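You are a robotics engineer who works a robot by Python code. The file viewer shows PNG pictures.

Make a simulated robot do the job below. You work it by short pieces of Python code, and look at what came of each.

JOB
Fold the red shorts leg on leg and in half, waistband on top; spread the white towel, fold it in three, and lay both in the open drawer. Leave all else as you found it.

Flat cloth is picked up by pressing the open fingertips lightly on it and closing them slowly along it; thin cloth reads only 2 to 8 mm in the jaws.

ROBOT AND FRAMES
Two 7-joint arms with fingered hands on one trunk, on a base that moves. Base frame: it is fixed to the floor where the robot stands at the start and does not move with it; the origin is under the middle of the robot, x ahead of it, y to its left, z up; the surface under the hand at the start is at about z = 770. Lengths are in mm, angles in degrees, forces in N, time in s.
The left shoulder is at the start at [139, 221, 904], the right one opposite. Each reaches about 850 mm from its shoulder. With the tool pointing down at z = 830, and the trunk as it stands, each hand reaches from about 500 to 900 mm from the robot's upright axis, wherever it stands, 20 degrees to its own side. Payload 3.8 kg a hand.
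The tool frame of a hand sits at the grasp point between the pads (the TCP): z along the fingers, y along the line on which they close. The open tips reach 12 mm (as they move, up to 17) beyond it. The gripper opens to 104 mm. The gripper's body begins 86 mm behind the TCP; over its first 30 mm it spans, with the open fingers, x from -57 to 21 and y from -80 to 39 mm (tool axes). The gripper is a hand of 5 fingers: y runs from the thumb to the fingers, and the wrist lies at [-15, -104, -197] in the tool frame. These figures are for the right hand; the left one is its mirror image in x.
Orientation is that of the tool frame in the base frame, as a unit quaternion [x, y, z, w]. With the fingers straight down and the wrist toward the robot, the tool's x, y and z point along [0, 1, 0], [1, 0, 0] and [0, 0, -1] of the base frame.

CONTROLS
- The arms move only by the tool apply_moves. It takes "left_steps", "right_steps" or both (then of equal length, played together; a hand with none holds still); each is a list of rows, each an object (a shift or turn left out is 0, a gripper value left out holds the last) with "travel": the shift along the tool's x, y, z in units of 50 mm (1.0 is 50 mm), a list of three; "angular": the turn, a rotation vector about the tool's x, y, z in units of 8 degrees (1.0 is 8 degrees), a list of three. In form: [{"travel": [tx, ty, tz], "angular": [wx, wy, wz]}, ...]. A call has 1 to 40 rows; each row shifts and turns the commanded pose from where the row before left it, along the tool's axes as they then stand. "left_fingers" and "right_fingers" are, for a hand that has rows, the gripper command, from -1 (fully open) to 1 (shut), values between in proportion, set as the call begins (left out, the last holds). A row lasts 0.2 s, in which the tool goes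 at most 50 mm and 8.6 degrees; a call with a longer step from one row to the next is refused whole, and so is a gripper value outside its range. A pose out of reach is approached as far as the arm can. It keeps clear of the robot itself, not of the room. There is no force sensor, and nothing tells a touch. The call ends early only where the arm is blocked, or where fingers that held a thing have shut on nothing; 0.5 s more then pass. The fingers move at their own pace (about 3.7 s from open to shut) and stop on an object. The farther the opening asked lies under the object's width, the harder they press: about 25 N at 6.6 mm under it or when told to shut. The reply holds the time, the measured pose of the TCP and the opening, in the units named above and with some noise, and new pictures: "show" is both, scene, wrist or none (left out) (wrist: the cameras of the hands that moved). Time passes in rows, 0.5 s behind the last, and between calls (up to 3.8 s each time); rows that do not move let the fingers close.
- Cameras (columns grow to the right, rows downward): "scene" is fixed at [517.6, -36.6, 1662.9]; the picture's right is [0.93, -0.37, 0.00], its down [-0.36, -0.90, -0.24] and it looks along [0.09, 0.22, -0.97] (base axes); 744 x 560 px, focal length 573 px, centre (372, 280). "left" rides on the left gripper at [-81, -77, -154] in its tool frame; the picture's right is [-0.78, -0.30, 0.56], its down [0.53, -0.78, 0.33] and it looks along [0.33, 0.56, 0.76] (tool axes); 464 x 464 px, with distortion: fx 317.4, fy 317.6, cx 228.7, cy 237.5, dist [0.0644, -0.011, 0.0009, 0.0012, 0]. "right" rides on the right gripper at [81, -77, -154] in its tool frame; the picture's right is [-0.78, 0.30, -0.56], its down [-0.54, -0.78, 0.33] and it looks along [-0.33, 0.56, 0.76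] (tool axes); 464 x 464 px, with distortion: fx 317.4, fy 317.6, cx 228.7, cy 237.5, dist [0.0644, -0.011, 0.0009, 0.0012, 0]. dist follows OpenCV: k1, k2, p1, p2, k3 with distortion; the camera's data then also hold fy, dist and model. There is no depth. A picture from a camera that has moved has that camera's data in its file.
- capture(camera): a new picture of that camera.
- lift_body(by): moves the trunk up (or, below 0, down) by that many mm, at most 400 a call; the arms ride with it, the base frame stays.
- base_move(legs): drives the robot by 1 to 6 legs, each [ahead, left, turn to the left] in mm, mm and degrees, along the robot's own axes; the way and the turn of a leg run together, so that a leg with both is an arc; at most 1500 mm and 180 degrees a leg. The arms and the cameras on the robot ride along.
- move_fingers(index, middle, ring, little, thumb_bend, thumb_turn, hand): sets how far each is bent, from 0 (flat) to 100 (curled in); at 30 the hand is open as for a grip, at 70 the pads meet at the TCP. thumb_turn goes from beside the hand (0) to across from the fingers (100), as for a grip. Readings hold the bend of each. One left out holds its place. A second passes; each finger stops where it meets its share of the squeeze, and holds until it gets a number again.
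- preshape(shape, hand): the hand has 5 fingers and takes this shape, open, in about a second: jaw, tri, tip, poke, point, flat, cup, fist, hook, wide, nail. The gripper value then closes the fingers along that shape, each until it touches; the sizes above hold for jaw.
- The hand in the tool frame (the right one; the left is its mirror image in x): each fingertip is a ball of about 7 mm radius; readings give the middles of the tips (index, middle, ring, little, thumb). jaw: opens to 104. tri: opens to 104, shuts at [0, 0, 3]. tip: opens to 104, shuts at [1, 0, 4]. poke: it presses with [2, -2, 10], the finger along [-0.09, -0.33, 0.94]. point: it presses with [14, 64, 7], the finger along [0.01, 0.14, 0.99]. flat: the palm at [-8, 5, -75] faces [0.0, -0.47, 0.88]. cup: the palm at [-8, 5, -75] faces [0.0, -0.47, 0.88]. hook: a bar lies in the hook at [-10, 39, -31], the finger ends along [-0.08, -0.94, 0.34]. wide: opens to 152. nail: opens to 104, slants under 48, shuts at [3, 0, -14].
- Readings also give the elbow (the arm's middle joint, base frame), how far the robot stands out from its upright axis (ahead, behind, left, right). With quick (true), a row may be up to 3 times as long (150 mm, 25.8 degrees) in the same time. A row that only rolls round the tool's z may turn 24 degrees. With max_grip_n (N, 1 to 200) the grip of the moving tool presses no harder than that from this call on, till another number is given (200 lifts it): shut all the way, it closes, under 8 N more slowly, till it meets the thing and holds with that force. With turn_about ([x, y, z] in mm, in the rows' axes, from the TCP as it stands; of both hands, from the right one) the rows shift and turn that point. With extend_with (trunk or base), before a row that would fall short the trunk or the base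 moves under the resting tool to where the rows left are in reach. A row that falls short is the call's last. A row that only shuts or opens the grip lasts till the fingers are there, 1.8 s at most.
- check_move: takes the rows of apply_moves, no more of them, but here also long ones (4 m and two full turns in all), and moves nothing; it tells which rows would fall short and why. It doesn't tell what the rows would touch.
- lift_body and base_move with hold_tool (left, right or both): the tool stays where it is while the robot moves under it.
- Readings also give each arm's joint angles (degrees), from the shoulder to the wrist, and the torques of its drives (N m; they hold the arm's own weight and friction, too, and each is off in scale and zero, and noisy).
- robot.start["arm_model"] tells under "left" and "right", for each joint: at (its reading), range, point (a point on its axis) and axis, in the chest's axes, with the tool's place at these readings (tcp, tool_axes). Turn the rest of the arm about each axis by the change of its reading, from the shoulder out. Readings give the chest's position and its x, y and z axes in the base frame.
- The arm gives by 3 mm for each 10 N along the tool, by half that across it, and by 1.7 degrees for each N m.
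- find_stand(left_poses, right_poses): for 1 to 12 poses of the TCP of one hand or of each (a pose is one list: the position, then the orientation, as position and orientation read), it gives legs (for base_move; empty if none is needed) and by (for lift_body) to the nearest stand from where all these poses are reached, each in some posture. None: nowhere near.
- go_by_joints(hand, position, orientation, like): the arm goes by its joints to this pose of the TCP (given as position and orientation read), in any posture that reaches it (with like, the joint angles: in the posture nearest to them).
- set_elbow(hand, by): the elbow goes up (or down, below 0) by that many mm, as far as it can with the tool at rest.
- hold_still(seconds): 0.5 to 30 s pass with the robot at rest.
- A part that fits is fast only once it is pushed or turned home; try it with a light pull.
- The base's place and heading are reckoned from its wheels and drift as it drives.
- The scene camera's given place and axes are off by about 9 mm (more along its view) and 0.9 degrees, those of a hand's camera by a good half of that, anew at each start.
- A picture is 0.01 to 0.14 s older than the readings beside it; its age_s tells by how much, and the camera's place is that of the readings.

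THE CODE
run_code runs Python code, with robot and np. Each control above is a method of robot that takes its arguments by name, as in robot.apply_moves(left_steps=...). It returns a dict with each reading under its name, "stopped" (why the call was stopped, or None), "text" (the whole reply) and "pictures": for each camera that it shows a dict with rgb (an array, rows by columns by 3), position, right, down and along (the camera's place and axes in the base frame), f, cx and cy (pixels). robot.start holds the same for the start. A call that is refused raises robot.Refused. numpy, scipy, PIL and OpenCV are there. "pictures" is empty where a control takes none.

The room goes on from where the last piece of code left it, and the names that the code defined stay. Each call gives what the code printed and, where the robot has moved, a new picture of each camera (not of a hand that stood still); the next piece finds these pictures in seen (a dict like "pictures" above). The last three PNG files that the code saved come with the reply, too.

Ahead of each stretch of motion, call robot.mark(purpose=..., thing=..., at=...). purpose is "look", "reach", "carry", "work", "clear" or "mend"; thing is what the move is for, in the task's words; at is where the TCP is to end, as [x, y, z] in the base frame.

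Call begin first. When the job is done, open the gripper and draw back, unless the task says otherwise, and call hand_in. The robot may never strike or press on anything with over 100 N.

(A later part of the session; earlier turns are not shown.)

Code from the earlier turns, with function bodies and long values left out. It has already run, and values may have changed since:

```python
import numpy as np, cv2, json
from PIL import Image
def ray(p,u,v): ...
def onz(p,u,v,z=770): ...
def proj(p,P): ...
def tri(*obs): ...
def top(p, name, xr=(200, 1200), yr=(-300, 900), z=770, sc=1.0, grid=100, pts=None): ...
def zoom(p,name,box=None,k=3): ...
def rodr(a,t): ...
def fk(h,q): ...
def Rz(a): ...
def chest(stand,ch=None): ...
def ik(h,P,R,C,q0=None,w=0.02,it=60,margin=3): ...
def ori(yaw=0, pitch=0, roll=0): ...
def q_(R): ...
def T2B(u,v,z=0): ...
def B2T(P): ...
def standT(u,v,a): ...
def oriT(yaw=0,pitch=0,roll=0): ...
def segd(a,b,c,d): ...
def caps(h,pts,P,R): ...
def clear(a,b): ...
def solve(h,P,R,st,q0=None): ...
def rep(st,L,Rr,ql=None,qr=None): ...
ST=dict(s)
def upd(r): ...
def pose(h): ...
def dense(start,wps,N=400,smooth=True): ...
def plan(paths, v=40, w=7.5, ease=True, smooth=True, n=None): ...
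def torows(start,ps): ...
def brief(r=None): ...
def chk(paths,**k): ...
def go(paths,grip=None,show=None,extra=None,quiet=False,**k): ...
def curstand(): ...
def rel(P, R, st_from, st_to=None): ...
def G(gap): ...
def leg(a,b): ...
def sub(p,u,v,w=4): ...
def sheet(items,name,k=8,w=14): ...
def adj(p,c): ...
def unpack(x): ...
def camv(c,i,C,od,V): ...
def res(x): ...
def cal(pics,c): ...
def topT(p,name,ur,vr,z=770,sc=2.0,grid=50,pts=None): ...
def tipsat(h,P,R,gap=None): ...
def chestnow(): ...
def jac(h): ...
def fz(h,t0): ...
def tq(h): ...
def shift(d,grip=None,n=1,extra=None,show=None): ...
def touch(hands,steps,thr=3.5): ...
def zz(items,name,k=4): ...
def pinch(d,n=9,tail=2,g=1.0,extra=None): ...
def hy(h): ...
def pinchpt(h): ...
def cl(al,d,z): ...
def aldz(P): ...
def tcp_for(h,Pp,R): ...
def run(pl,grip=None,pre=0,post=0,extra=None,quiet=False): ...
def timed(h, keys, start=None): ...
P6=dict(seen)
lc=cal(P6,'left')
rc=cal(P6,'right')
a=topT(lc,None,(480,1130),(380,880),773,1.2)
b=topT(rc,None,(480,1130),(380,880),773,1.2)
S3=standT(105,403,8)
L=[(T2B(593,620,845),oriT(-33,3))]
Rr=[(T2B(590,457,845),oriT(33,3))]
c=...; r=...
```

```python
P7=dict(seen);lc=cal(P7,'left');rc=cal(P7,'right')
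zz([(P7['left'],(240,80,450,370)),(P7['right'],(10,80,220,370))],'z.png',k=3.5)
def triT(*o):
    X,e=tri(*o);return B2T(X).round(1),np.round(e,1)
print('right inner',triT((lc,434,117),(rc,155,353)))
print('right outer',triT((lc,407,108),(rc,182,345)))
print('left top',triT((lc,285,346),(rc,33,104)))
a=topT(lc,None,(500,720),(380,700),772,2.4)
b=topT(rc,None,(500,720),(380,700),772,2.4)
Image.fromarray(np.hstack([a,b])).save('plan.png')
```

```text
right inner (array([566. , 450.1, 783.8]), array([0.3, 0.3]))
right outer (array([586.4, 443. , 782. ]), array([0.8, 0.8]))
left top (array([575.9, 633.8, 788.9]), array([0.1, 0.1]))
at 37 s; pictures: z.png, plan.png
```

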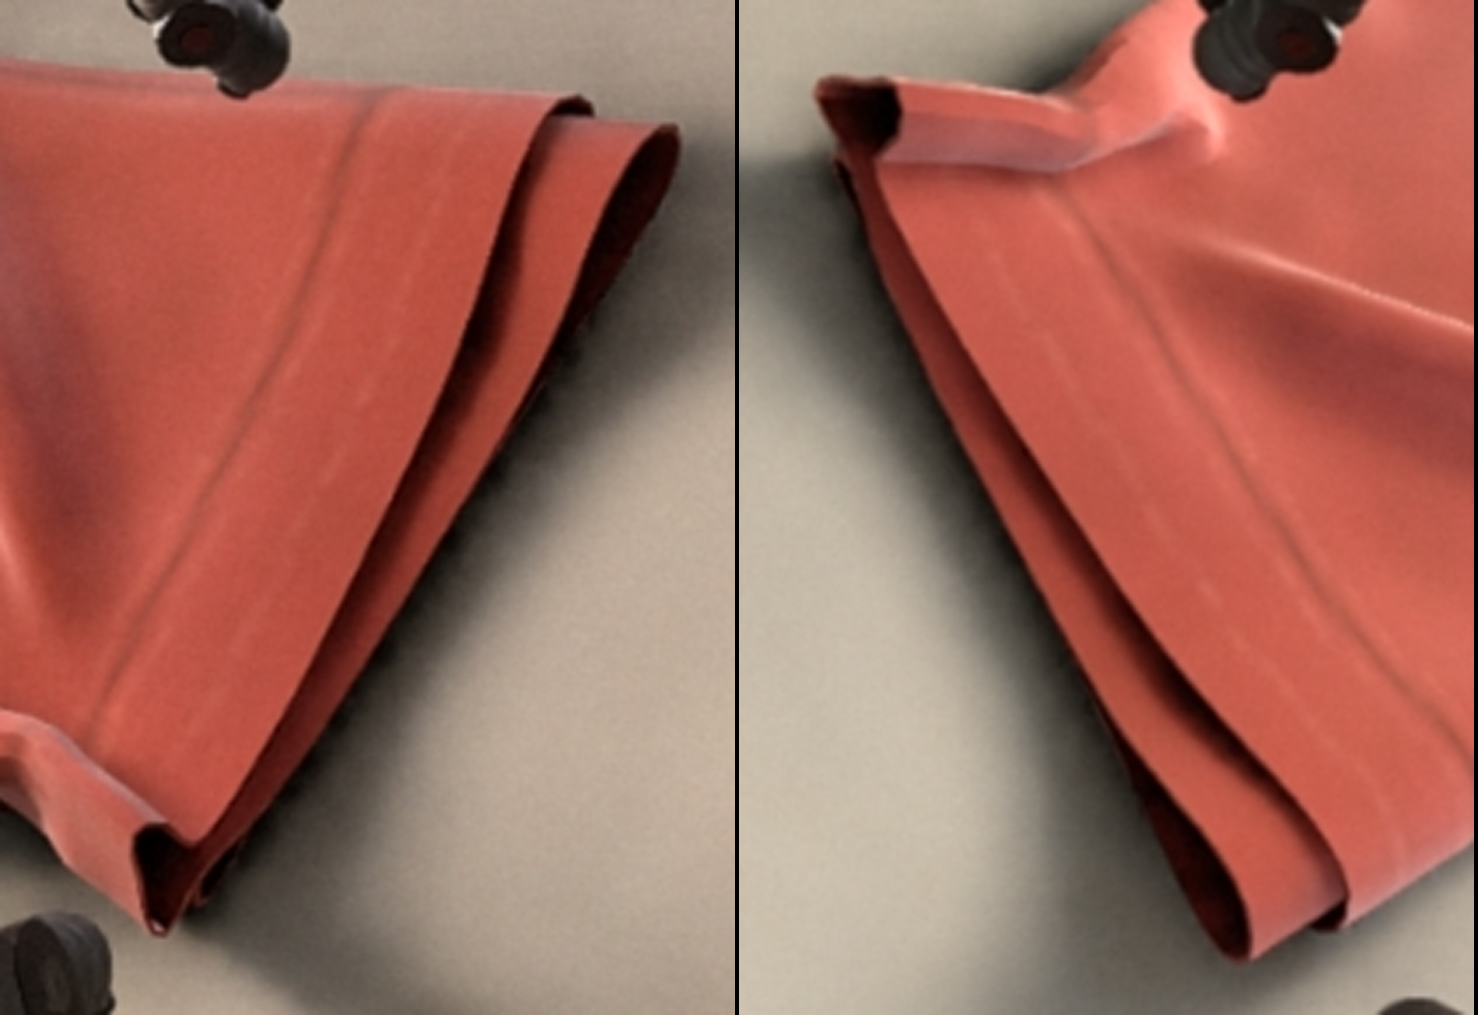

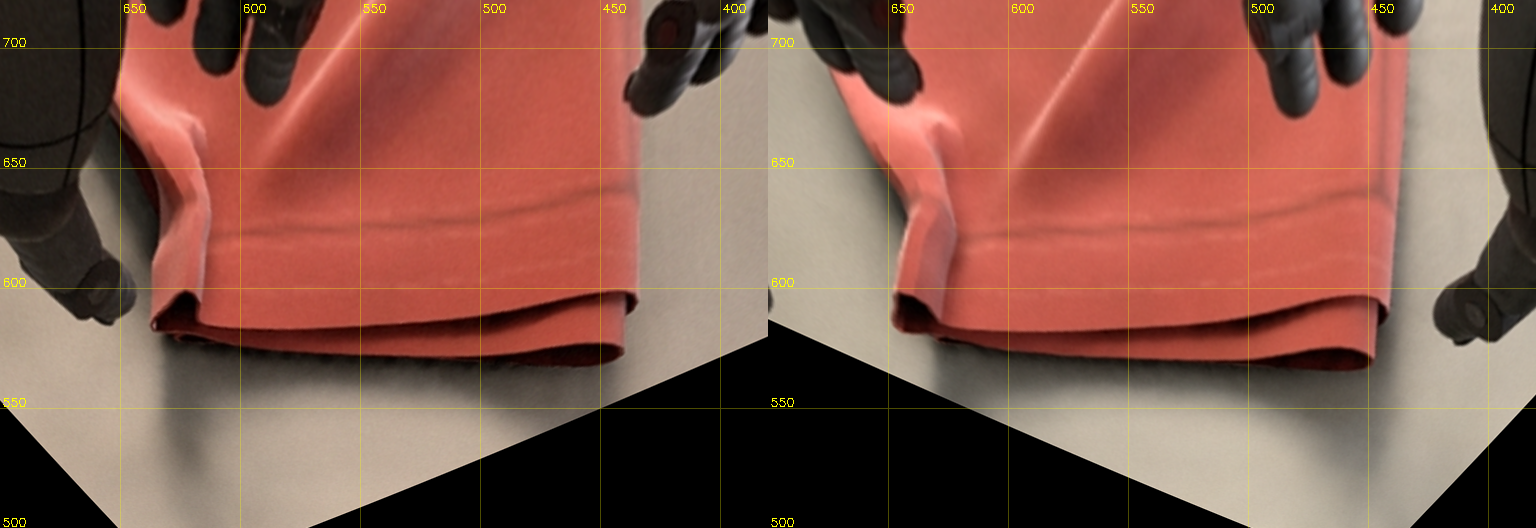

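```python
def by_thumb(h,uv,R,z):
    t=np.array(ST[h+'_fingertips'])[4];P=T2B(uv[0],uv[1],0)-R@t;P[2]=z;return P
RL=oriT(-35,7);RR=oriT(39,7)
GL=by_thumb('left',(560,636),RL,786);GR=by_thumb('right',(557,434),RR,786)
print(B2T(GL),B2T(GR),[B2T(t).round() for t in tipsat('left',GL,RL)],[B2T(t).round() for t in tipsat('right',GR,RR)])
robot.mark(purpose='reach',thing='red shorts: waistband',at=GR.round().tolist())
r=go({'left':[(GL+[0,0,25],RL),(GL,RL)],'right':[(GR+[0,0,25],RR),(GR,RR)]},v=18)
T0=touch(['left','right'],[3.5,2.5,2,2],thr=3.5)
```

```text
[589.71039796 614.58616809 786.        ] [586.25869803 457.6932265  786.        ] [array([616., 589., 787.]), array([626., 602., 786.]), array([635., 617., 790.]), array([644., 629., 802.]), array([560., 636., 778.])] [array([613., 486., 786.]), array([623., 473., 786.]), array([633., 461., 791.]), array([642., 450., 802.]), array([557., 434., 778.])]
left T [590.1 615.4 785.8] gap 57.6 elb [265. 930. 909.] q [115.  78. -74. 136.  86. -58.  18.] tq [6.02, 0.17, 5.92, -0.46, -0.02, 0.69, 0.02]
right T [586.4 457.7 786.1] gap 62.4 elb [521.  39. 928.] q [122.  48. -81. 138.  63. -74.  63.] tq [8.47, -0.06, 9.87, -1.37, -0.46, 0.31, 0.02]
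t 38.7 stand T [107. 403.] 8.2 chest [265.5, 384.9, 923.1]
left z 784.2 F 3.3 [48.0, 48.0, 48.0, 48.0, 48.0, 100.0] | right z 785.7 F 6.0 [46.0, 46.0, 46.0, 46.0, 46.0, 100.0] | 
left z 783.7 F 6.4 [48.0, 48.0, 48.0, 48.0, 48.0, 100.0] |
at 40 s; pictures: scene, right, left
```

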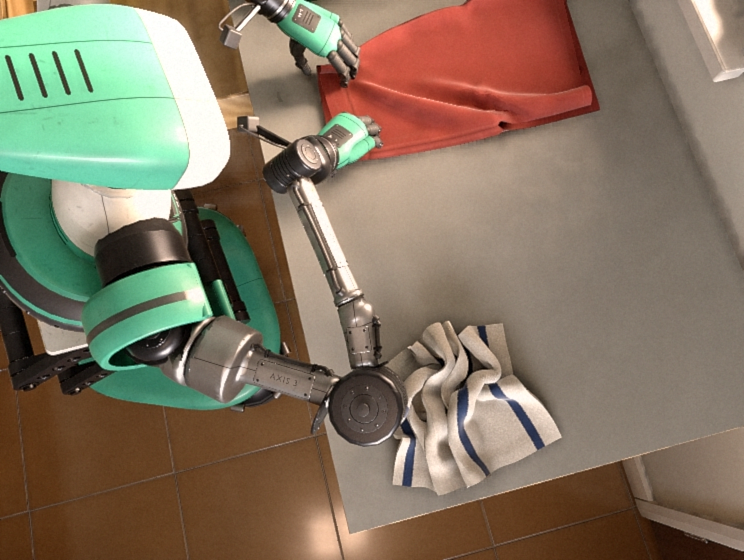

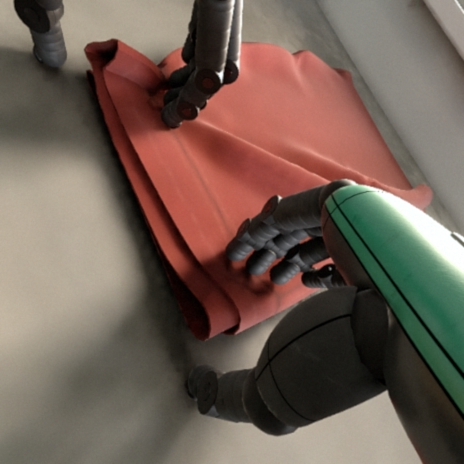

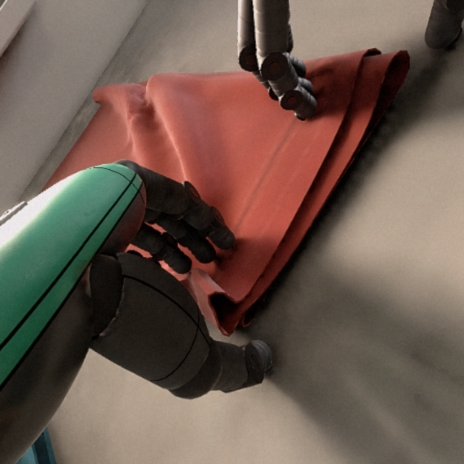

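```python
P8=dict(seen)
zz([(P8['left'],(170,200,330,400)),(P8['right'],(140,220,300,420))],'z.png',k=4)
zz([(P8['left'],(250,0,464,140)),(P8['right'],(0,0,230,140))],'z2.png',k=3.5)
def wrench(h,t0):
    c,A=chestnow();p,R,pts,ax=fk(h,ST[h+'_joint angles']);d=tq(h)-t0
    out=[]
    for tip in (ST[h+'_fingertips'][4],ST[h+'_fingertips'][0]):
        q=p+R@tip;J=A@np.cross(ax,q-pts).T/1000;w=1/np.array([.4,.4,.3,.3,.1,.08,.06])
        F=np.linalg.lstsq((J.T*w[:,None]),-d*w,rcond=None);out.append((F[0].round(1),F[1].round(1)))
    return out
for h in T0:print(h,wrench(h,T0[h]))
```

```text
left [(array([ 1.2, -1.4,  6.8]), array([5.4])), (array([-0.1,  0.1,  6.2]), array([3.7]))]
right [(array([0.4, 0. , 6.7]), array([14.6])), (array([-0.7, -0.8,  5.6]), array([17.7]))]
at 40 s; pictures: z.png, z2.png
```

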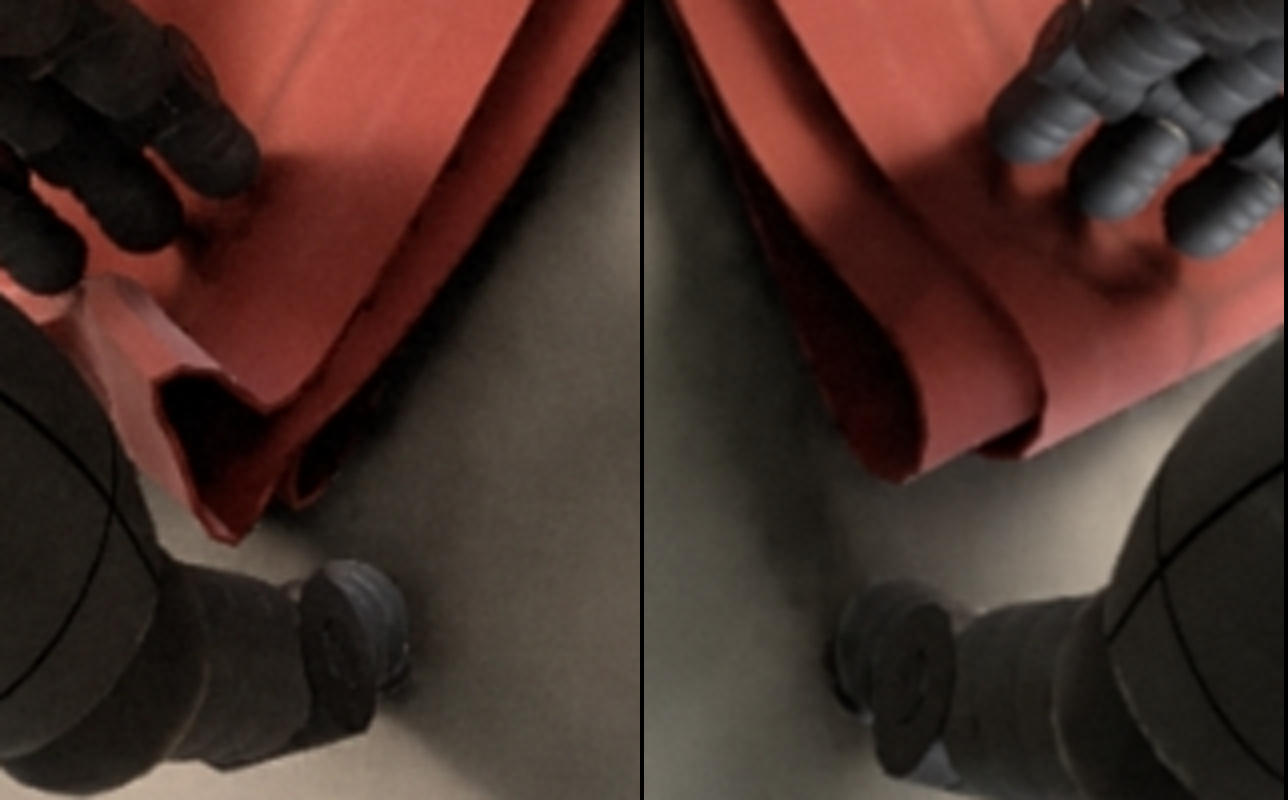

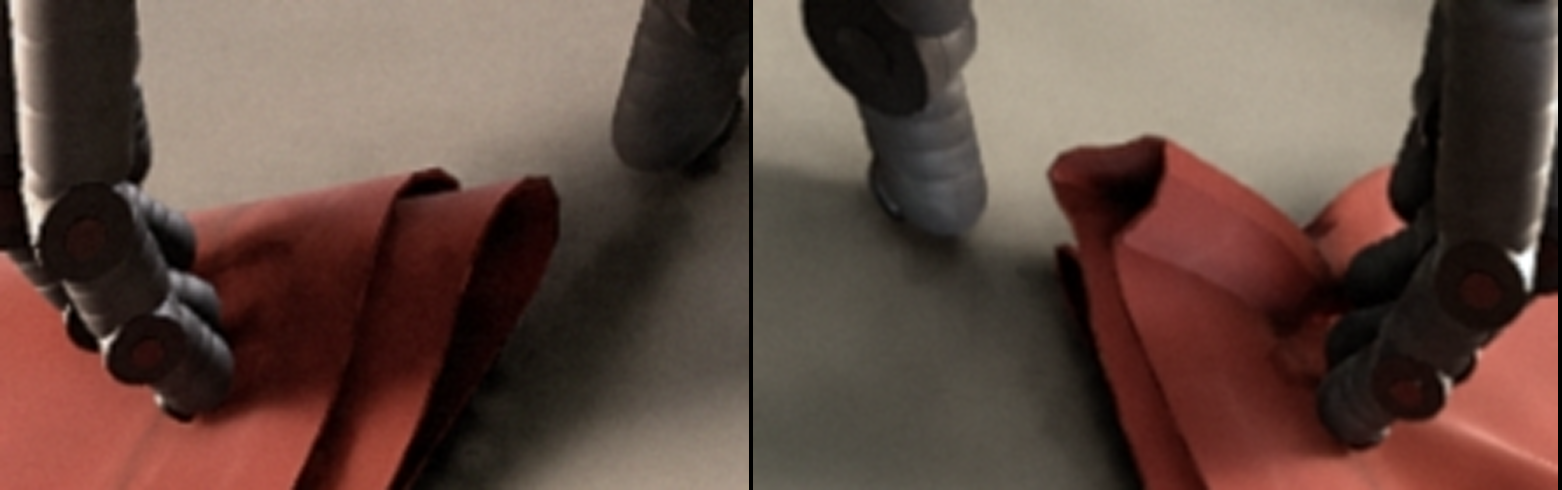

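```python
robot.mark(purpose='reach',thing='red shorts: waistband',at=(pose('right')[0]+22*hy('right')).round().tolist())
r=pinch({'left':20*hy('left')+[0,0,-1],'right':22*hy('right')+[0,0,-1]},n=10,tail=3)
print(ST['left_fingertips'],ST['right_fingertips'])
for h in T0:print(h,fz(h,T0[h]),B2T(pinchpt(h)).round())
```

```text
left T [607.  601.9 783.5] gap 2.9 elb [288. 924. 911.] q [117.  73. -78. 133.  84. -57.  21.] tq [4.79, 1.31, 3.15, -0.34, -0.1, -0.89, -0.12]
right T [604.2 473.3 784.2] gap 7.4 elb [529.  53. 926.] q [121.  44. -81. 133.  62. -73.  62.] tq [7.09, 0.51, 6.98, 0.25, 0.25, -0.46, 0.07]
t 42.7 stand T [107. 403.] 8.2 chest [264.6, 384.9, 923.5]
[[-5.1, -2.4, 1.4], [10.7, -2.0, 3.2], [27.1, -0.3, 0.2], [43.0, 0.7, -11.5], [-1.9, -19.8, 0.9]] [[4.5, -6.5, 0.7], [-11.4, 1.1, 2.9], [-27.4, -1.4, 1.5], [-42.4, 1.6, -12.2], [1.8, -20.9, 2.4]]
left 5.506970149831387 [599. 608. 781.]
right 5.951297374015759 [596. 465. 781.]
at 43 s; pictures: scene, right, left
```

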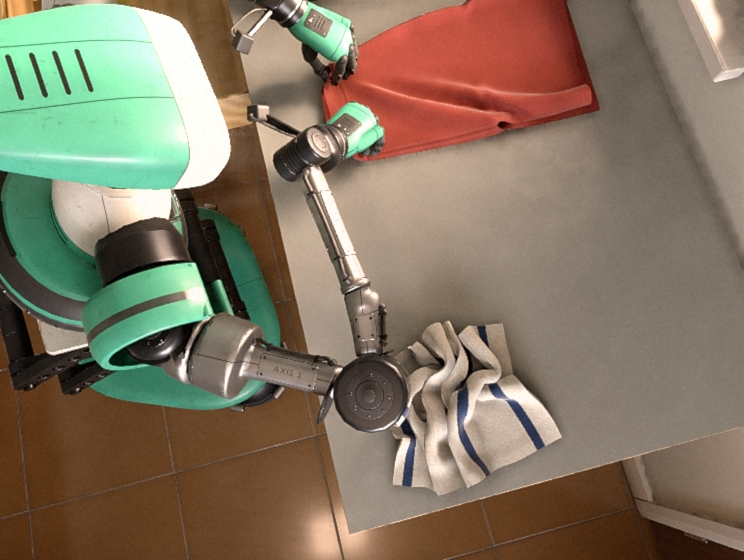

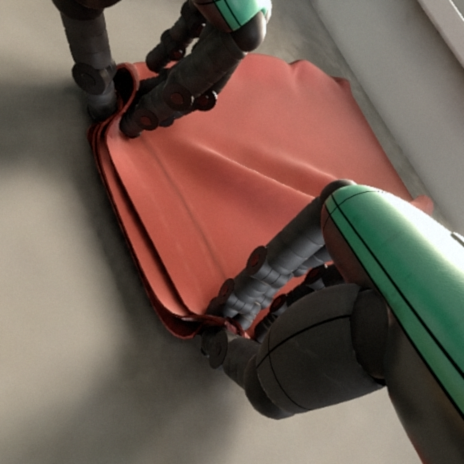

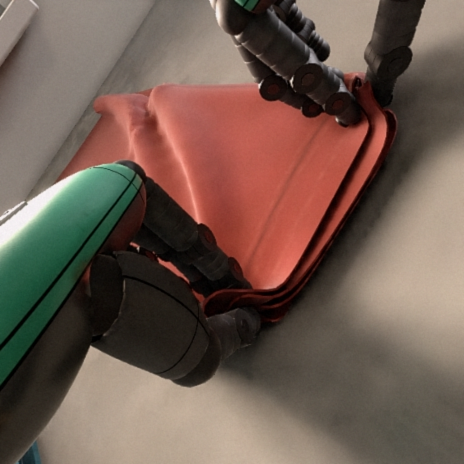

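```python
pl0=B2T(pinchpt('left'));pr0=B2T(pinchpt('right'))
RL=oriT(-30,0);RR=oriT(33,0)
def both(du,dv,z,RL,RR,sp=0):
    return (tcp_for('left',T2B(pl0[0]+du,pl0[1]+dv+sp,z),RL),RL),(tcp_for('right',T2B(pr0[0]+du,pr0[1]+dv-sp,z),RR),RR)
w=[both(3,0,830,oriT(-34,5),oriT(38,5)),both(3,0,1050,RL,RR,2)]
paths={'left':[x[0] for x in w],'right':[x[1] for x in w]}
c=chk(paths,v=28)
if 'every row' in c['text']:
    robot.mark(purpose='work',thing='red shorts: fold in half',at=w[-1][1][0].round().tolist())
    r=go(paths,v=28)
```

```text
12 rows: every row is in reach
left fingertips at the last pose, as now bent (base frame): [[681.0, 518.0, 1046.0], [692.0, 528.0, 1044.0], [703.0, 541.0, 1048.0], [714.0, 553.0, 1060.0], [670.0, 530.0, 1047.0]]
right fingertips at the last pose, as now bent (base frame): [[661.0, 390.0, 1047.0], [669.0, 377.0, 1045.0], [677.0, 361.0, 1048.0], [686.0, 349.0, 1061.0], [649.0, 379.0, 1048.0]]
left T [ 612.4  605.8 1046.8] gap 1.9 elb [ 374.  859. 1022.] q [146.  47. -66.  95. 106. -96.  20.] tq [9.28, -1.95, 5.21, -1.94, -0.46, 0.21, -0.1]
right T [ 609.6  471.9 1049.1] gap 0.0 elb [ 519.  133. 1058.] q [ 148.   26.  -65.   93.   94. -100.   48.] tq [10.88, 0.19, 8.81, -4.16, -0.49, 0.01, 0.01]
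t 45.9 stand T [107. 403.] 8.2 chest [265.7, 384.9, 923.6]
at 46 s; pictures: scene, right, left
```

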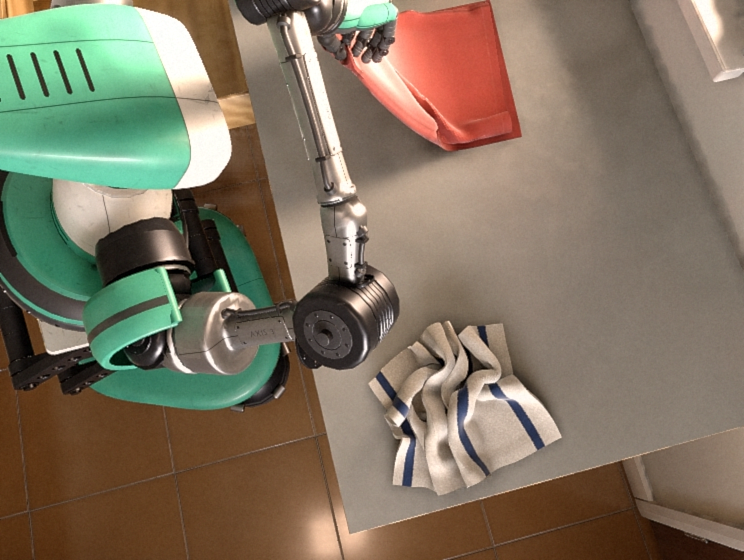

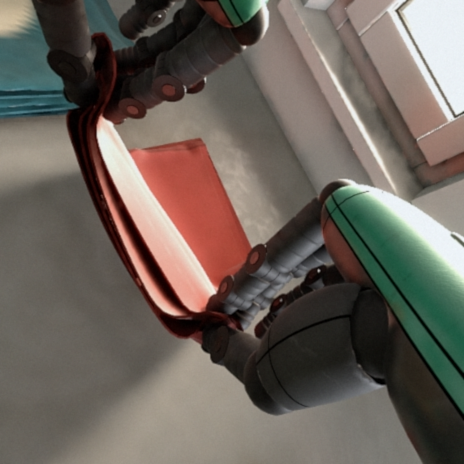

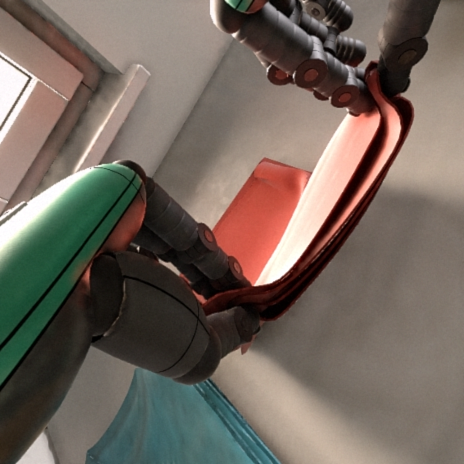

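```python
P9=dict(seen);lc=cal(P9,'left');rc=cal(P9,'right');sc=cal(P9,'scene')
print('L',B2T(onz(rc,201,139,775)),B2T(onz(sc,489,1,775)));print('inner',B2T(onz(lc,264,157,771)),B2T(onz(sc,521,137,771)))
a=topT(lc,None,(600,1000),(380,800),772,1.4)
b=topT(rc,None,(600,1000),(380,800),772,1.4)
c=topT(sc,None,(600,1000),(380,800),772,1.4)
Image.fromarray(np.hstack([a,b,c])).save('plan.png')
zoom(P9['scene'],'a.png',(290,0,560,180),4)
print(ST['left_fingertips'],ST['right_fingertips'])
```

```text
L [925.41092053 699.12502354 775.        ] [922.53289588 714.76145318 775.        ]
inner [897.08806607 420.22542647 771.        ] [896.55004499 435.97455869 771.        ]
[[-5.7, -2.2, 1.9], [10.1, -2.1, 3.5], [27.1, -0.3, 0.2], [43.0, 0.7, -11.5], [-1.8, -17.4, 1.4]] [[5.9, -2.3, 2.2], [-10.6, -1.1, 4.4], [-27.4, -1.4, 1.5], [-42.4, 1.6, -12.2], [0.3, -17.6, 2.3]]
at 46 s; pictures: plan.png, a.png
```

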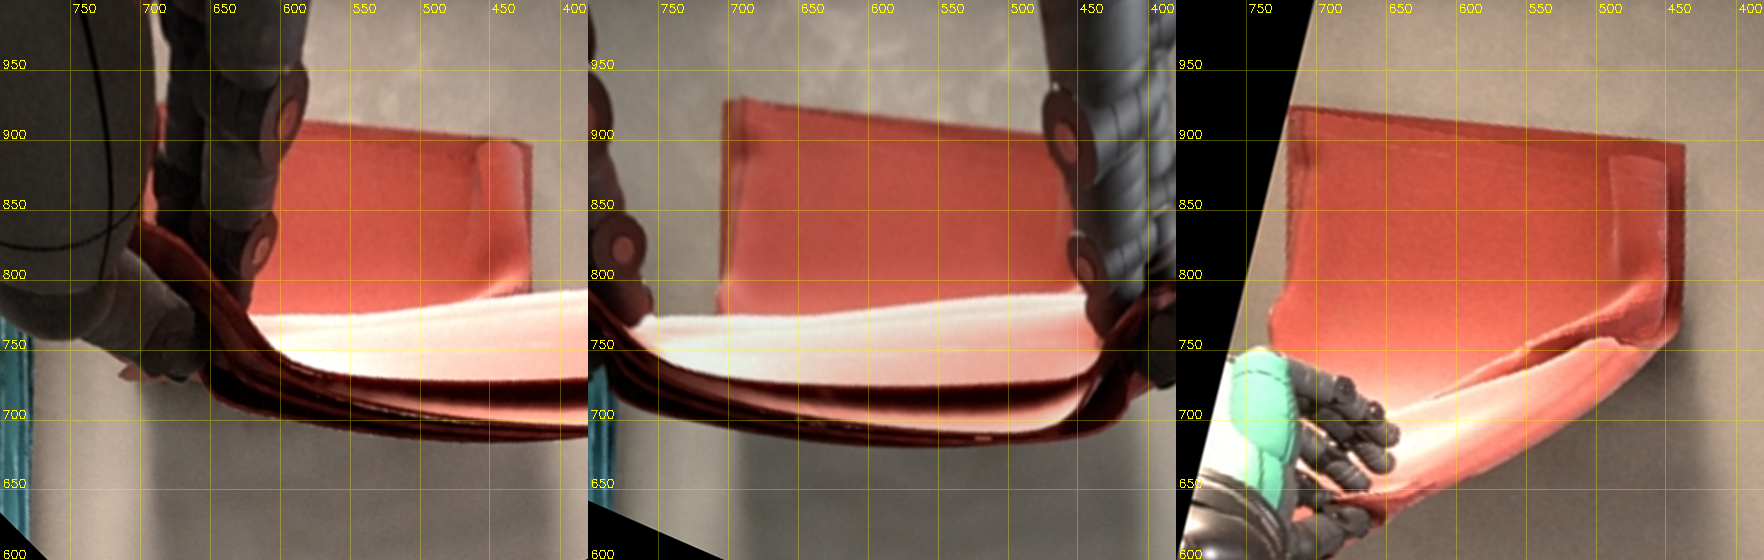

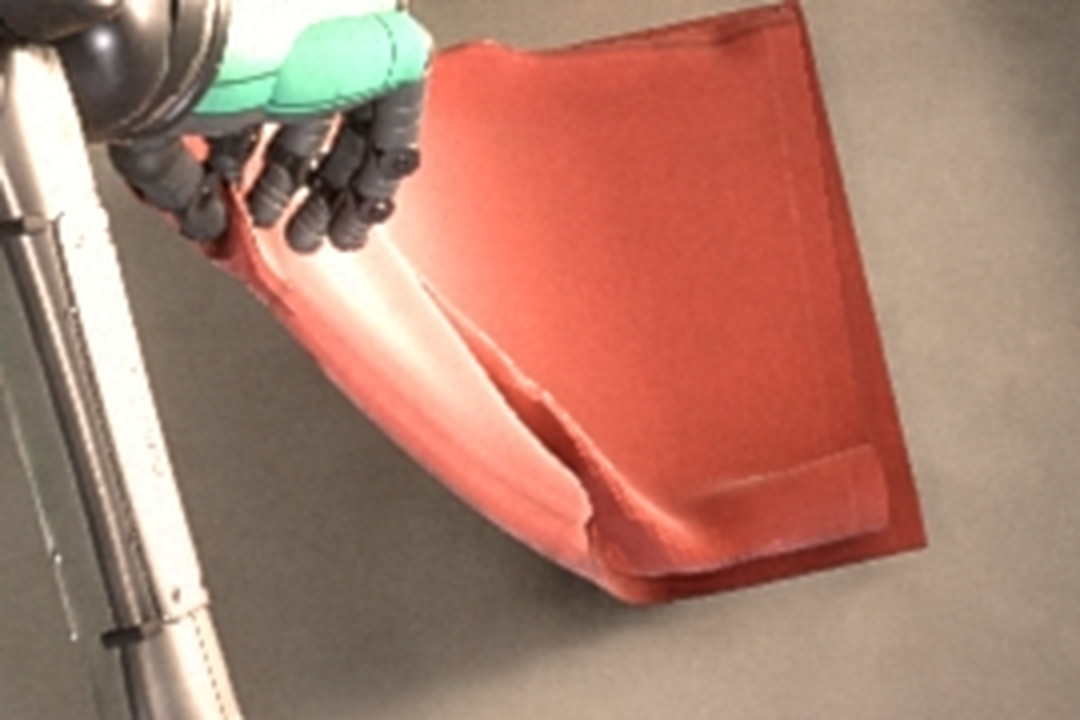

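```python
pl0=B2T(pinchpt('left'));pr0=B2T(pinchpt('right'));print(pl0,pr0)
eL=np.array([884,573.]);eR=np.array([871,429.])
def arc(f,z,RL,RR):
    a=pl0[:2]+f*(eL-pl0[:2]);b=pr0[:2]+f*(eR-pr0[:2])
    return (tcp_for('left',T2B(a[0],a[1],z),RL),RL),(tcp_for('right',T2B(b[0],b[1],z),RR),RR)
w=[arc(.27,985,oriT(-30),oriT(31)),arc(.63,930,oriT(-30),oriT(28)),arc(.88,862,oriT(-30),oriT(25)),arc(1,800,oriT(-30),oriT(24))]
paths={'left':[x[0] for x in w],'right':[x[1] for x in w]}
c=chk(paths,v=26)
if 'every row' in c['text']:
    robot.mark(purpose='work',thing='red shorts: fold in half',at=w[-1][1][0].round().tolist())
    r=go(paths,v=26)
```

```text
[ 604.01324094  610.90562832 1044.7487344 ] [ 602.08891814  465.76439633 1046.35202838]
17 rows: every row is in reach
left fingertips at the last pose, as now bent (base frame): [[954.0, 444.0, 800.0], [963.0, 457.0, 799.0], [975.0, 469.0, 802.0], [986.0, 481.0, 814.0], [943.0, 457.0, 800.0]]
right fingertips at the last pose, as now bent (base frame): [[924.0, 316.0, 801.0], [930.0, 301.0, 799.0], [935.0, 285.0, 802.0], [942.0, 271.0, 815.0], [911.0, 307.0, 801.0]]
left T [891.6 570.4 802.4] gap 1.9 elb [497. 719. 935.] q [122.  13. -78.  42.  90. -66. -10.] tq [13.79, 1.16, 3.95, 0.61, -0.21, 0.44, -0.02]
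right T [878.9 431.4 804.2] gap 0.0 elb [564. 144. 935.] q [123.  25. -82.  68.  73. -69.  28.] tq [13.94, 0.44, 8.58, -0.41, -0.48, -0.1, -0.02]
t 50.4 stand T [107. 403.] 8.2 chest [265.1, 385.0, 923.2]
at 50 s; pictures: scene, right, left
```

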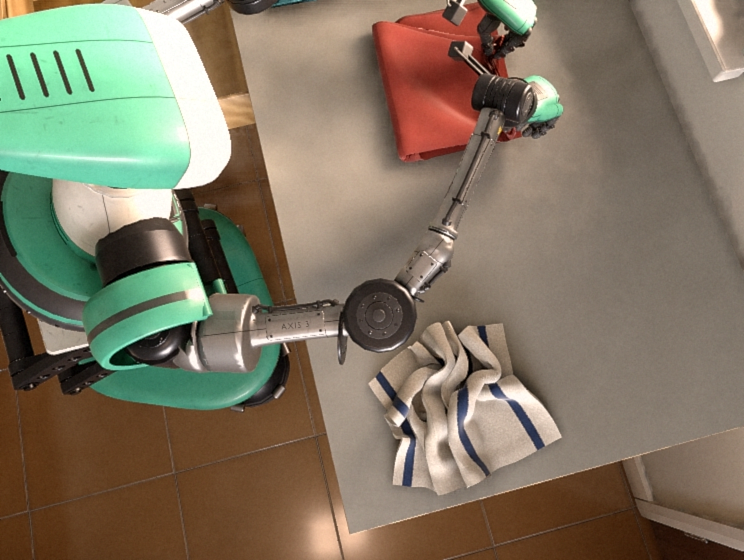

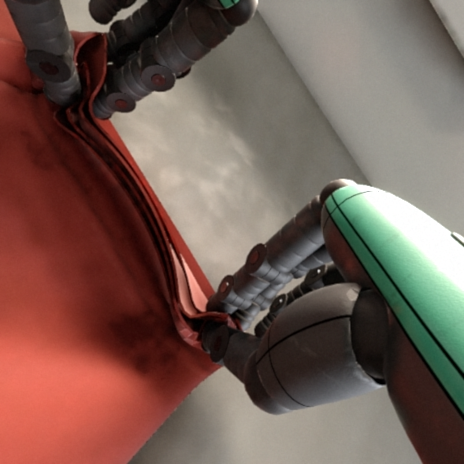

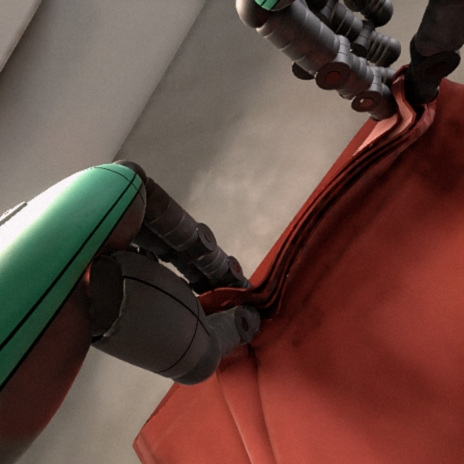

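```python
pl_,RL=pose('left');pr_,RR=pose('right')
RL2=oriT(-28,12);RR2=oriT(22,12)
L=[(pl_+T2B(12,-4,-1),oriT(-29,4)),(pl_+T2B(36,-8,0),RL2),(pl_+T2B(42,-8,25),RL2),(T2B(800,545,900),oriT(-30,8))]
Rr=[(pr_+T2B(12,2,-2),oriT(23,4)),(pr_+T2B(36,2,-1),RR2),(pr_+T2B(42,0,25),RR2),(T2B(790,380,900),oriT(28,8))]
ks=[4,8,10,16]
pl={'left':timed('left',[(k,*w) for k,w in zip(ks,L)]),'right':timed('right',[(k,*w) for k,w in zip(ks,Rr)])}
def chkpl(pl):
    r=robot.check_move(**{h+'_steps':torows(pose(h),p) for h,p in pl.items()});t=r['text'].split('\n');print([x for x in t if 'fingertips' not in x]);return 'every row' in r['text']
if chkpl(pl):
    robot.mark(purpose='clear',thing='red shorts',at=Rr[-1][0].round().tolist())
    r=run(pl,grip={'left':G(48),'right':G(48)},pre=3)
```

```text
['every row is in reach']
left T [799.3 544.7 900.7] gap 47.4 elb [449. 809. 962.] q [129.  33. -76.  81.  87. -67.  13.] tq [12.34, -1.21, 6.58, -0.51, -0.09, 0.63, 0.06]
right T [790.3 380.3 898.4] gap 47.0 elb [521.  47. 957.] q [129.  46. -76.  98.  76. -74.  35.] tq [11.5, -1.91, 11.68, -0.73, -0.33, 0.73, 0.11]
t 56.5 stand T [107. 403.] 8.2 chest [265.6, 384.7, 922.5]
at 56 s; pictures: scene, right, left
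```

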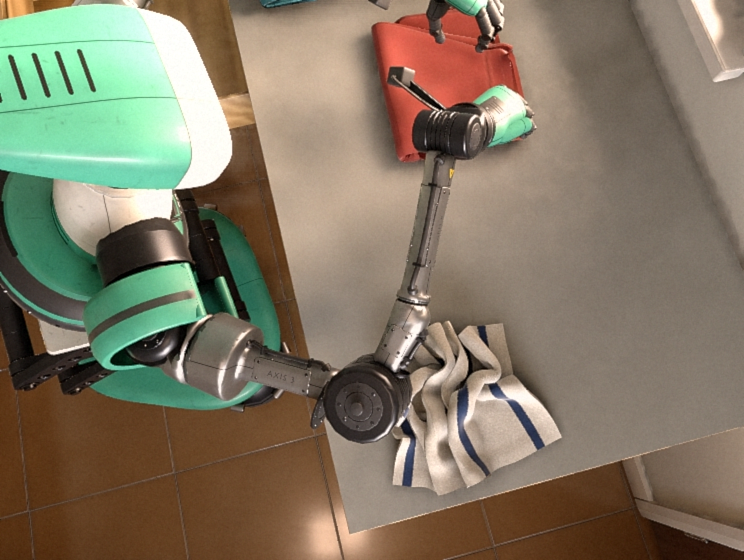

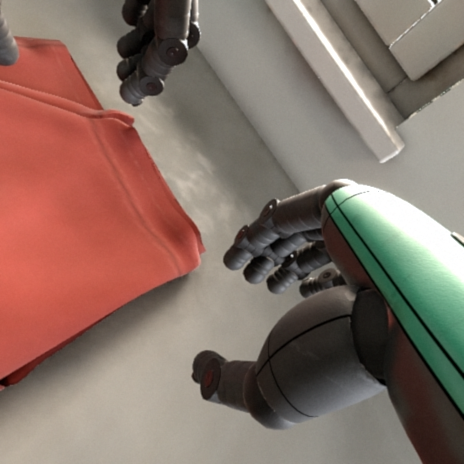

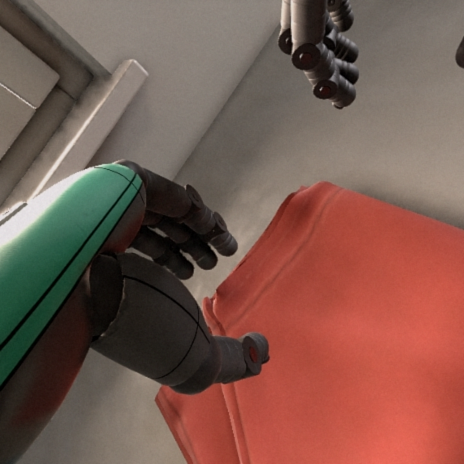

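```python
P10=dict(seen)
OFF=np.array([0,-16.,0])   # scene frame -> odometry frame (table axes)
S4=standT(10,70,0)
robot.mark(purpose='reach',thing='white towel',at=T2B(535,-80,860).round().tolist())
r=upd(robot.base_move(legs=[leg(curstand(),S4)]));brief(r)
L=[(T2B(532,72,865),oriT(-25,3))];Rr=[(T2B(533,-78,865),oriT(30,3))]
c=chk({'left':L,'right':Rr})
if not r['stopped'] and 'every row' in c['text']: r=go({'left':L,'right':Rr})
```

```text
left T [721.3 118.1 901.1] gap 47.4 elb [414. 431. 963.] q [129.  33. -76.  81.  87. -67.  13.] tq [11.89, -0.76, 6.54, -0.27, -0.13, 0.63, 0.1]
right T [688.5 -42.2 898.6] gap 47.0 elb [ 374. -333.  957.] q [129.  46. -76.  98.  76. -74.  35.] tq [11.75, -1.27, 11.52, -0.76, -0.24, 0.83, 0.08]
t 59.2 stand T [22. 77.] -0.2 chest [131.3, 60.2, 922.8]
7 rows: every row is in reach
left fingertips at the last pose, as now bent (base frame): [[561.0, -20.0, 861.0], [570.0, -5.0, 861.0], [580.0, 9.0, 865.0], [588.0, 20.0, 877.0], [511.0, 20.0, 859.0]]
right fingertips at the last pose, as now bent (base frame): [[544.0, -130.0, 863.0], [551.0, -146.0, 863.0], [557.0, -160.0, 867.0], [564.0, -175.0, 879.0], [488.0, -160.0, 861.0]]
left T [532.5  73.2 863.2] gap 47.4 elb [394. 454. 982.] q [134.  38. -79. 122.  78. -82.  62.] tq [8.68, 0.11, 5.93, -1.67, -0.79, 0.26, 0.1]
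right T [533.3 -77.9 864.9] gap 47.0 elb [ 279. -408.  935.] q [127.  70. -70. 129.  90. -76.  32.] tq [7.38, -2.54, 9.75, -2.76, -0.25, 0.71, 0.11]
t 61.7 stand T [22. 77.] -0.1 chest [131.2, 60.6, 923.1]
at 62 s; pictures: scene, right, left
```

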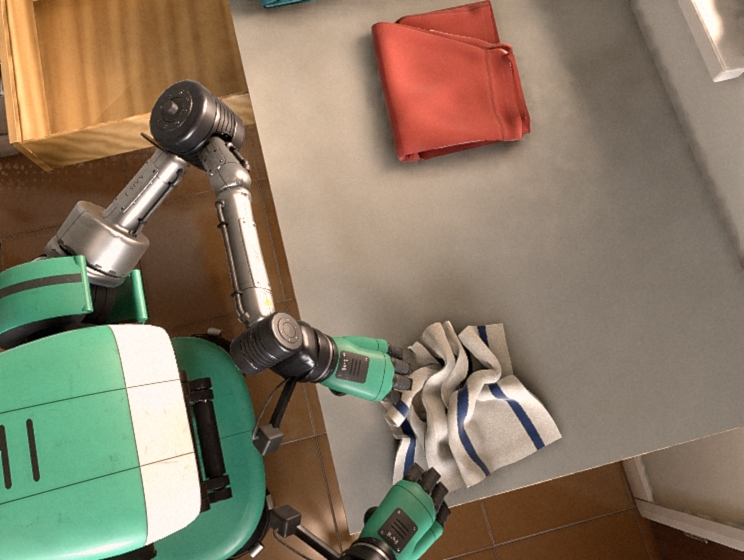

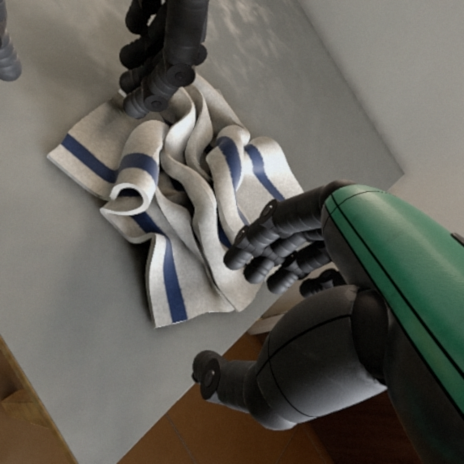

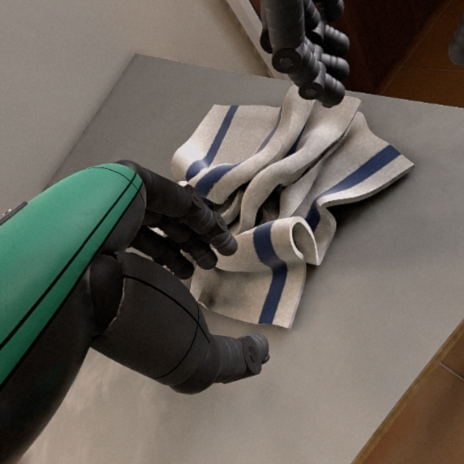

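```python
P11=dict(seen);lc=cal(P11,'left');rc=cal(P11,'right');sc=cal(P11,'scene')
print('NL',triT((lc,289,328),(rc,46.5,157)),'NR',triT((lc,414.5,165),(rc,156,328)))
print('NL stripe',triT((lc,258,323),(rc,62,144)),'NR stripe',triT((lc,391,144),(rc,188,318)))
a=topT(lc,None,(460,720),(-160,160),772,2.4)
b=topT(rc,None,(460,720),(-160,160),772,2.4)
Image.fromarray(np.hstack([a,b])).save('plan.png')
zz([(P11['left'],(160,70,430,350)),(P11['right'],(30,60,310,340))],'z.png',k=2.8)
topT(sc,'a.png',(600,1000),(350,780),780,2.2)
```

```text
NL (array([533. ,  79.8, 775.3]), array([1.2, 1.2])) NR (array([531.3, -74. , 777.1]), array([0.9, 0.9]))
NL stripe (array([559.4,  96.1, 764. ]), array([5., 5.])) NR stripe (array([555.3, -82.7, 781.5]), array([0.3, 0.3]))
at 62 s; pictures: plan.png, z.png, a.png
```

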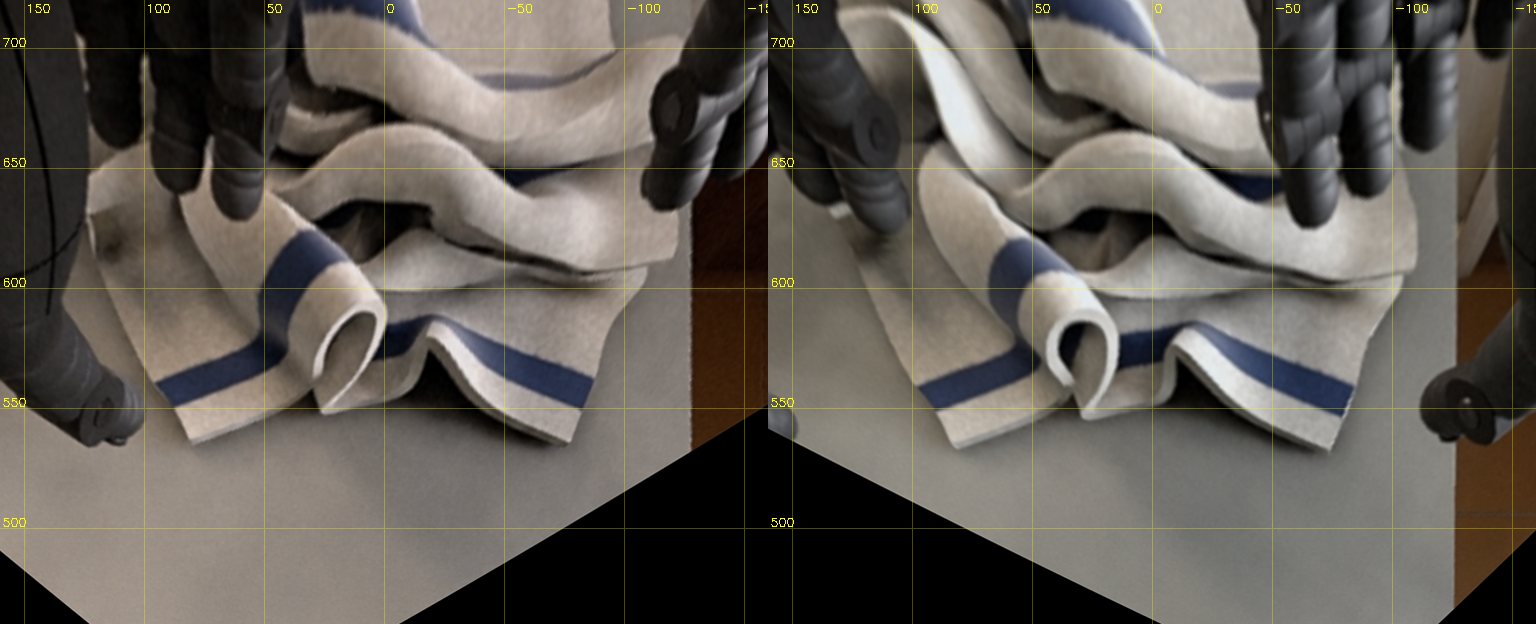

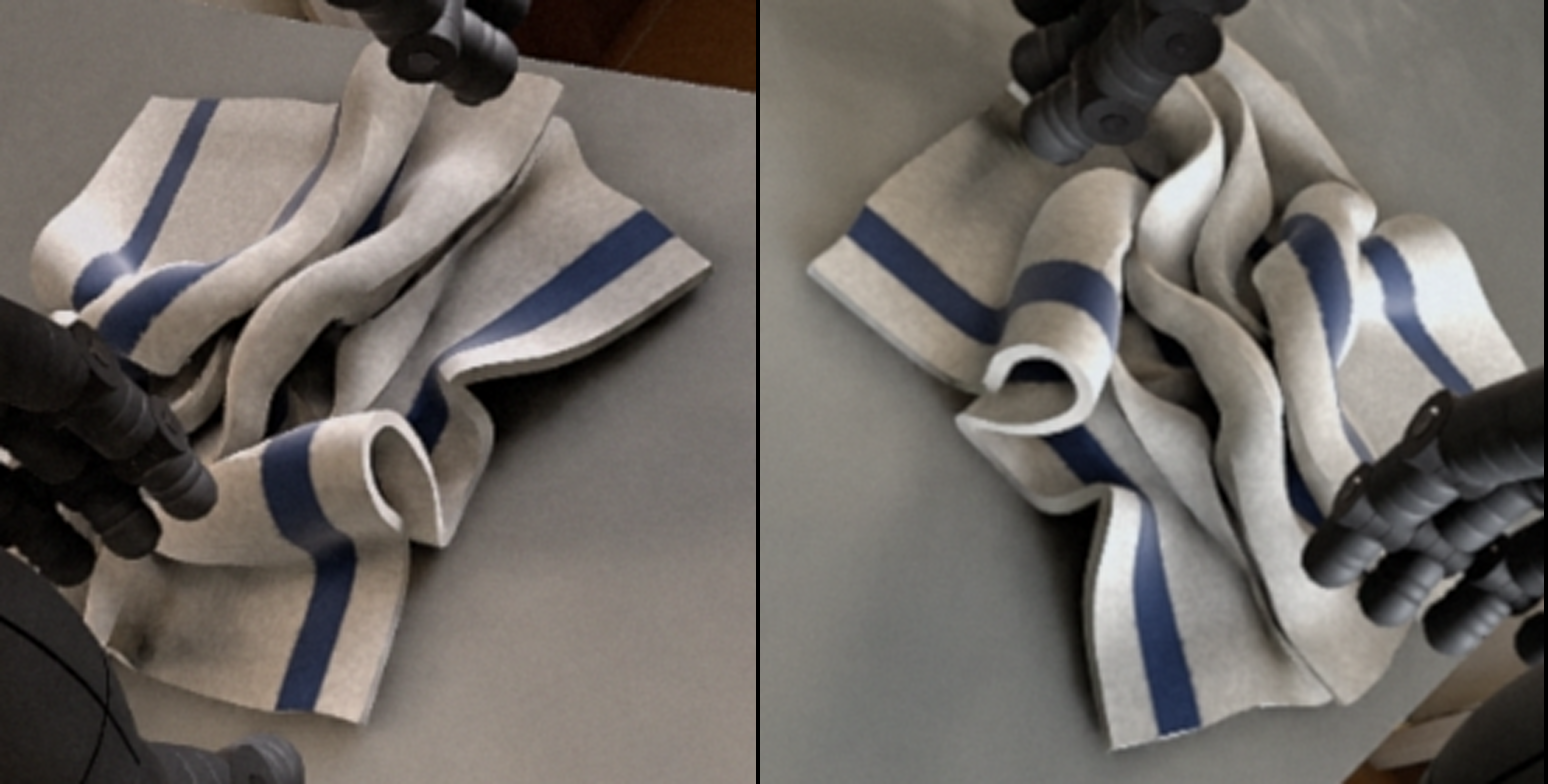

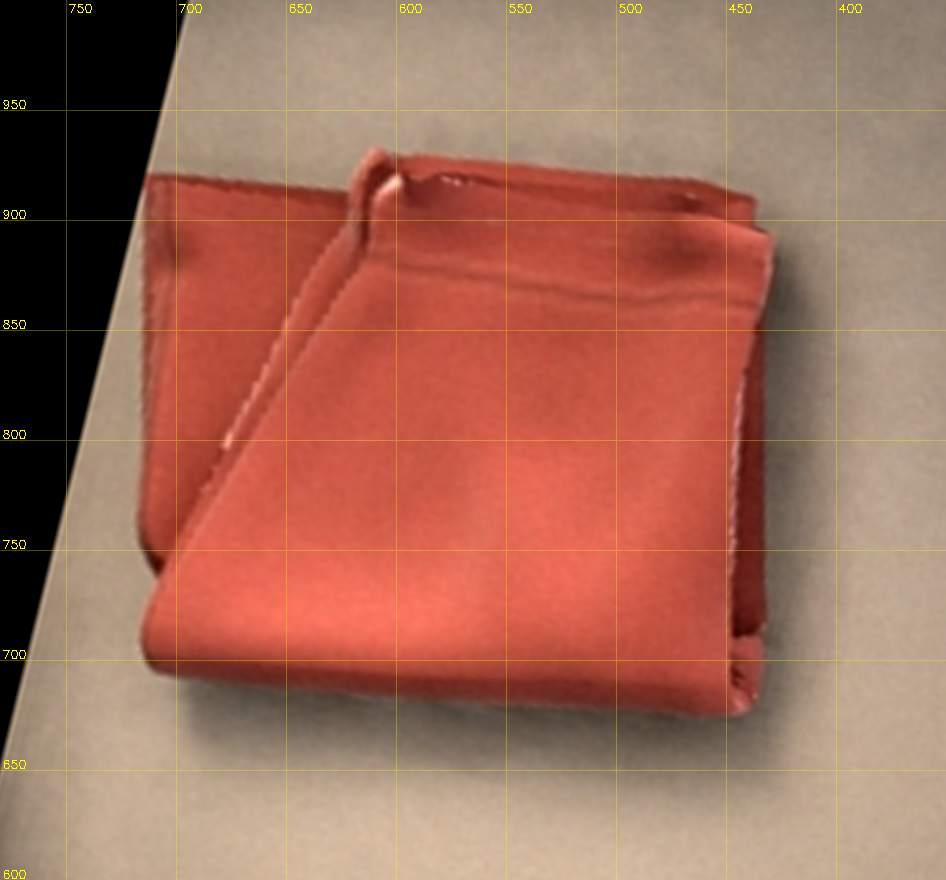

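```python
RL=oriT(-37,4);RR=oriT(37,4)
GL=by_thumb('left',(522,95),RL,786);GR=by_thumb('right',(520,-88),RR,786)
print(B2T(GL),B2T(GR),[B2T(t).round() for t in tipsat('left',GL,RL)],[B2T(t).round() for t in tipsat('right',GR,RR)])
paths={'left':[(GL+[0,0,30],RL),(GL,RL)],'right':[(GR+[0,0,30],RR),(GR,RR)]}
c=chk(paths,v=20)
if 'every row' in c['text']:
    robot.mark(purpose='reach',thing='white towel',at=GR.round().tolist())
    r=go(paths,v=20)
    T0=touch(['left','right'],[4,2.5,2,2],thr=3)
```

```text
[547.70688742  75.37804374 786.        ] [545.3742729  -68.50347319 786.        ] [array([570.,  52., 784.]), array([579.,  65., 784.]), array([590.,  78., 788.]), array([598.,  89., 800.]), array([522.,  95., 781.])] [array([566., -45., 784.]), array([577., -58., 784.]), array([587., -70., 788.]), array([596., -84., 800.]), array([520., -88., 781.])]
6 rows: every row is in reach
left fingertips at the last pose, as now bent (base frame): [[571.0, -23.0, 784.0], [583.0, -11.0, 784.0], [595.0, 0.0, 788.0], [605.0, 10.0, 800.0], [531.0, 25.0, 781.0]]
right fingertips at the last pose, as now bent (base frame): [[555.0, -119.0, 785.0], [563.0, -134.0, 785.0], [572.0, -148.0, 789.0], [580.0, -161.0, 801.0], [503.0, -156.0, 782.0]]
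left T [547.6  75.8 787. ] gap 47.4 elb [389. 477. 937.] q [125.  43. -84. 124.  70. -68.  49.] tq [8.79, 0.1, 6.0, -0.68, -0.52, 0.25, 0.1]
right T [545.1 -68.2 786.9] gap 47.0 elb [ 272. -414.  909.] q [116.  72. -74. 131.  83. -63.  25.] tq [6.97, 0.0, 10.3, -0.56, -0.25, 0.87, 0.14]
t 63.4 stand T [22. 77.] -0.1 chest [131.1, 60.7, 922.9]
left z 784.4 F 2.2 [52.0, 52.0, 51.0, 52.0, 51.0, 100.0] | right z 783.3 F 2.2 [51.0, 52.0, 52.0, 52.0, 53.0, 100.0] | 
left z 783.1 F 4.2 [51.0, 51.0, 51.0, 52.0, 52.0, 100.0] | right z 782.8 F 6.2 [51.0, 52.0, 51.0, 52.0, 51.0, 100.0] |
at 65 s; pictures: scene, right, left
```

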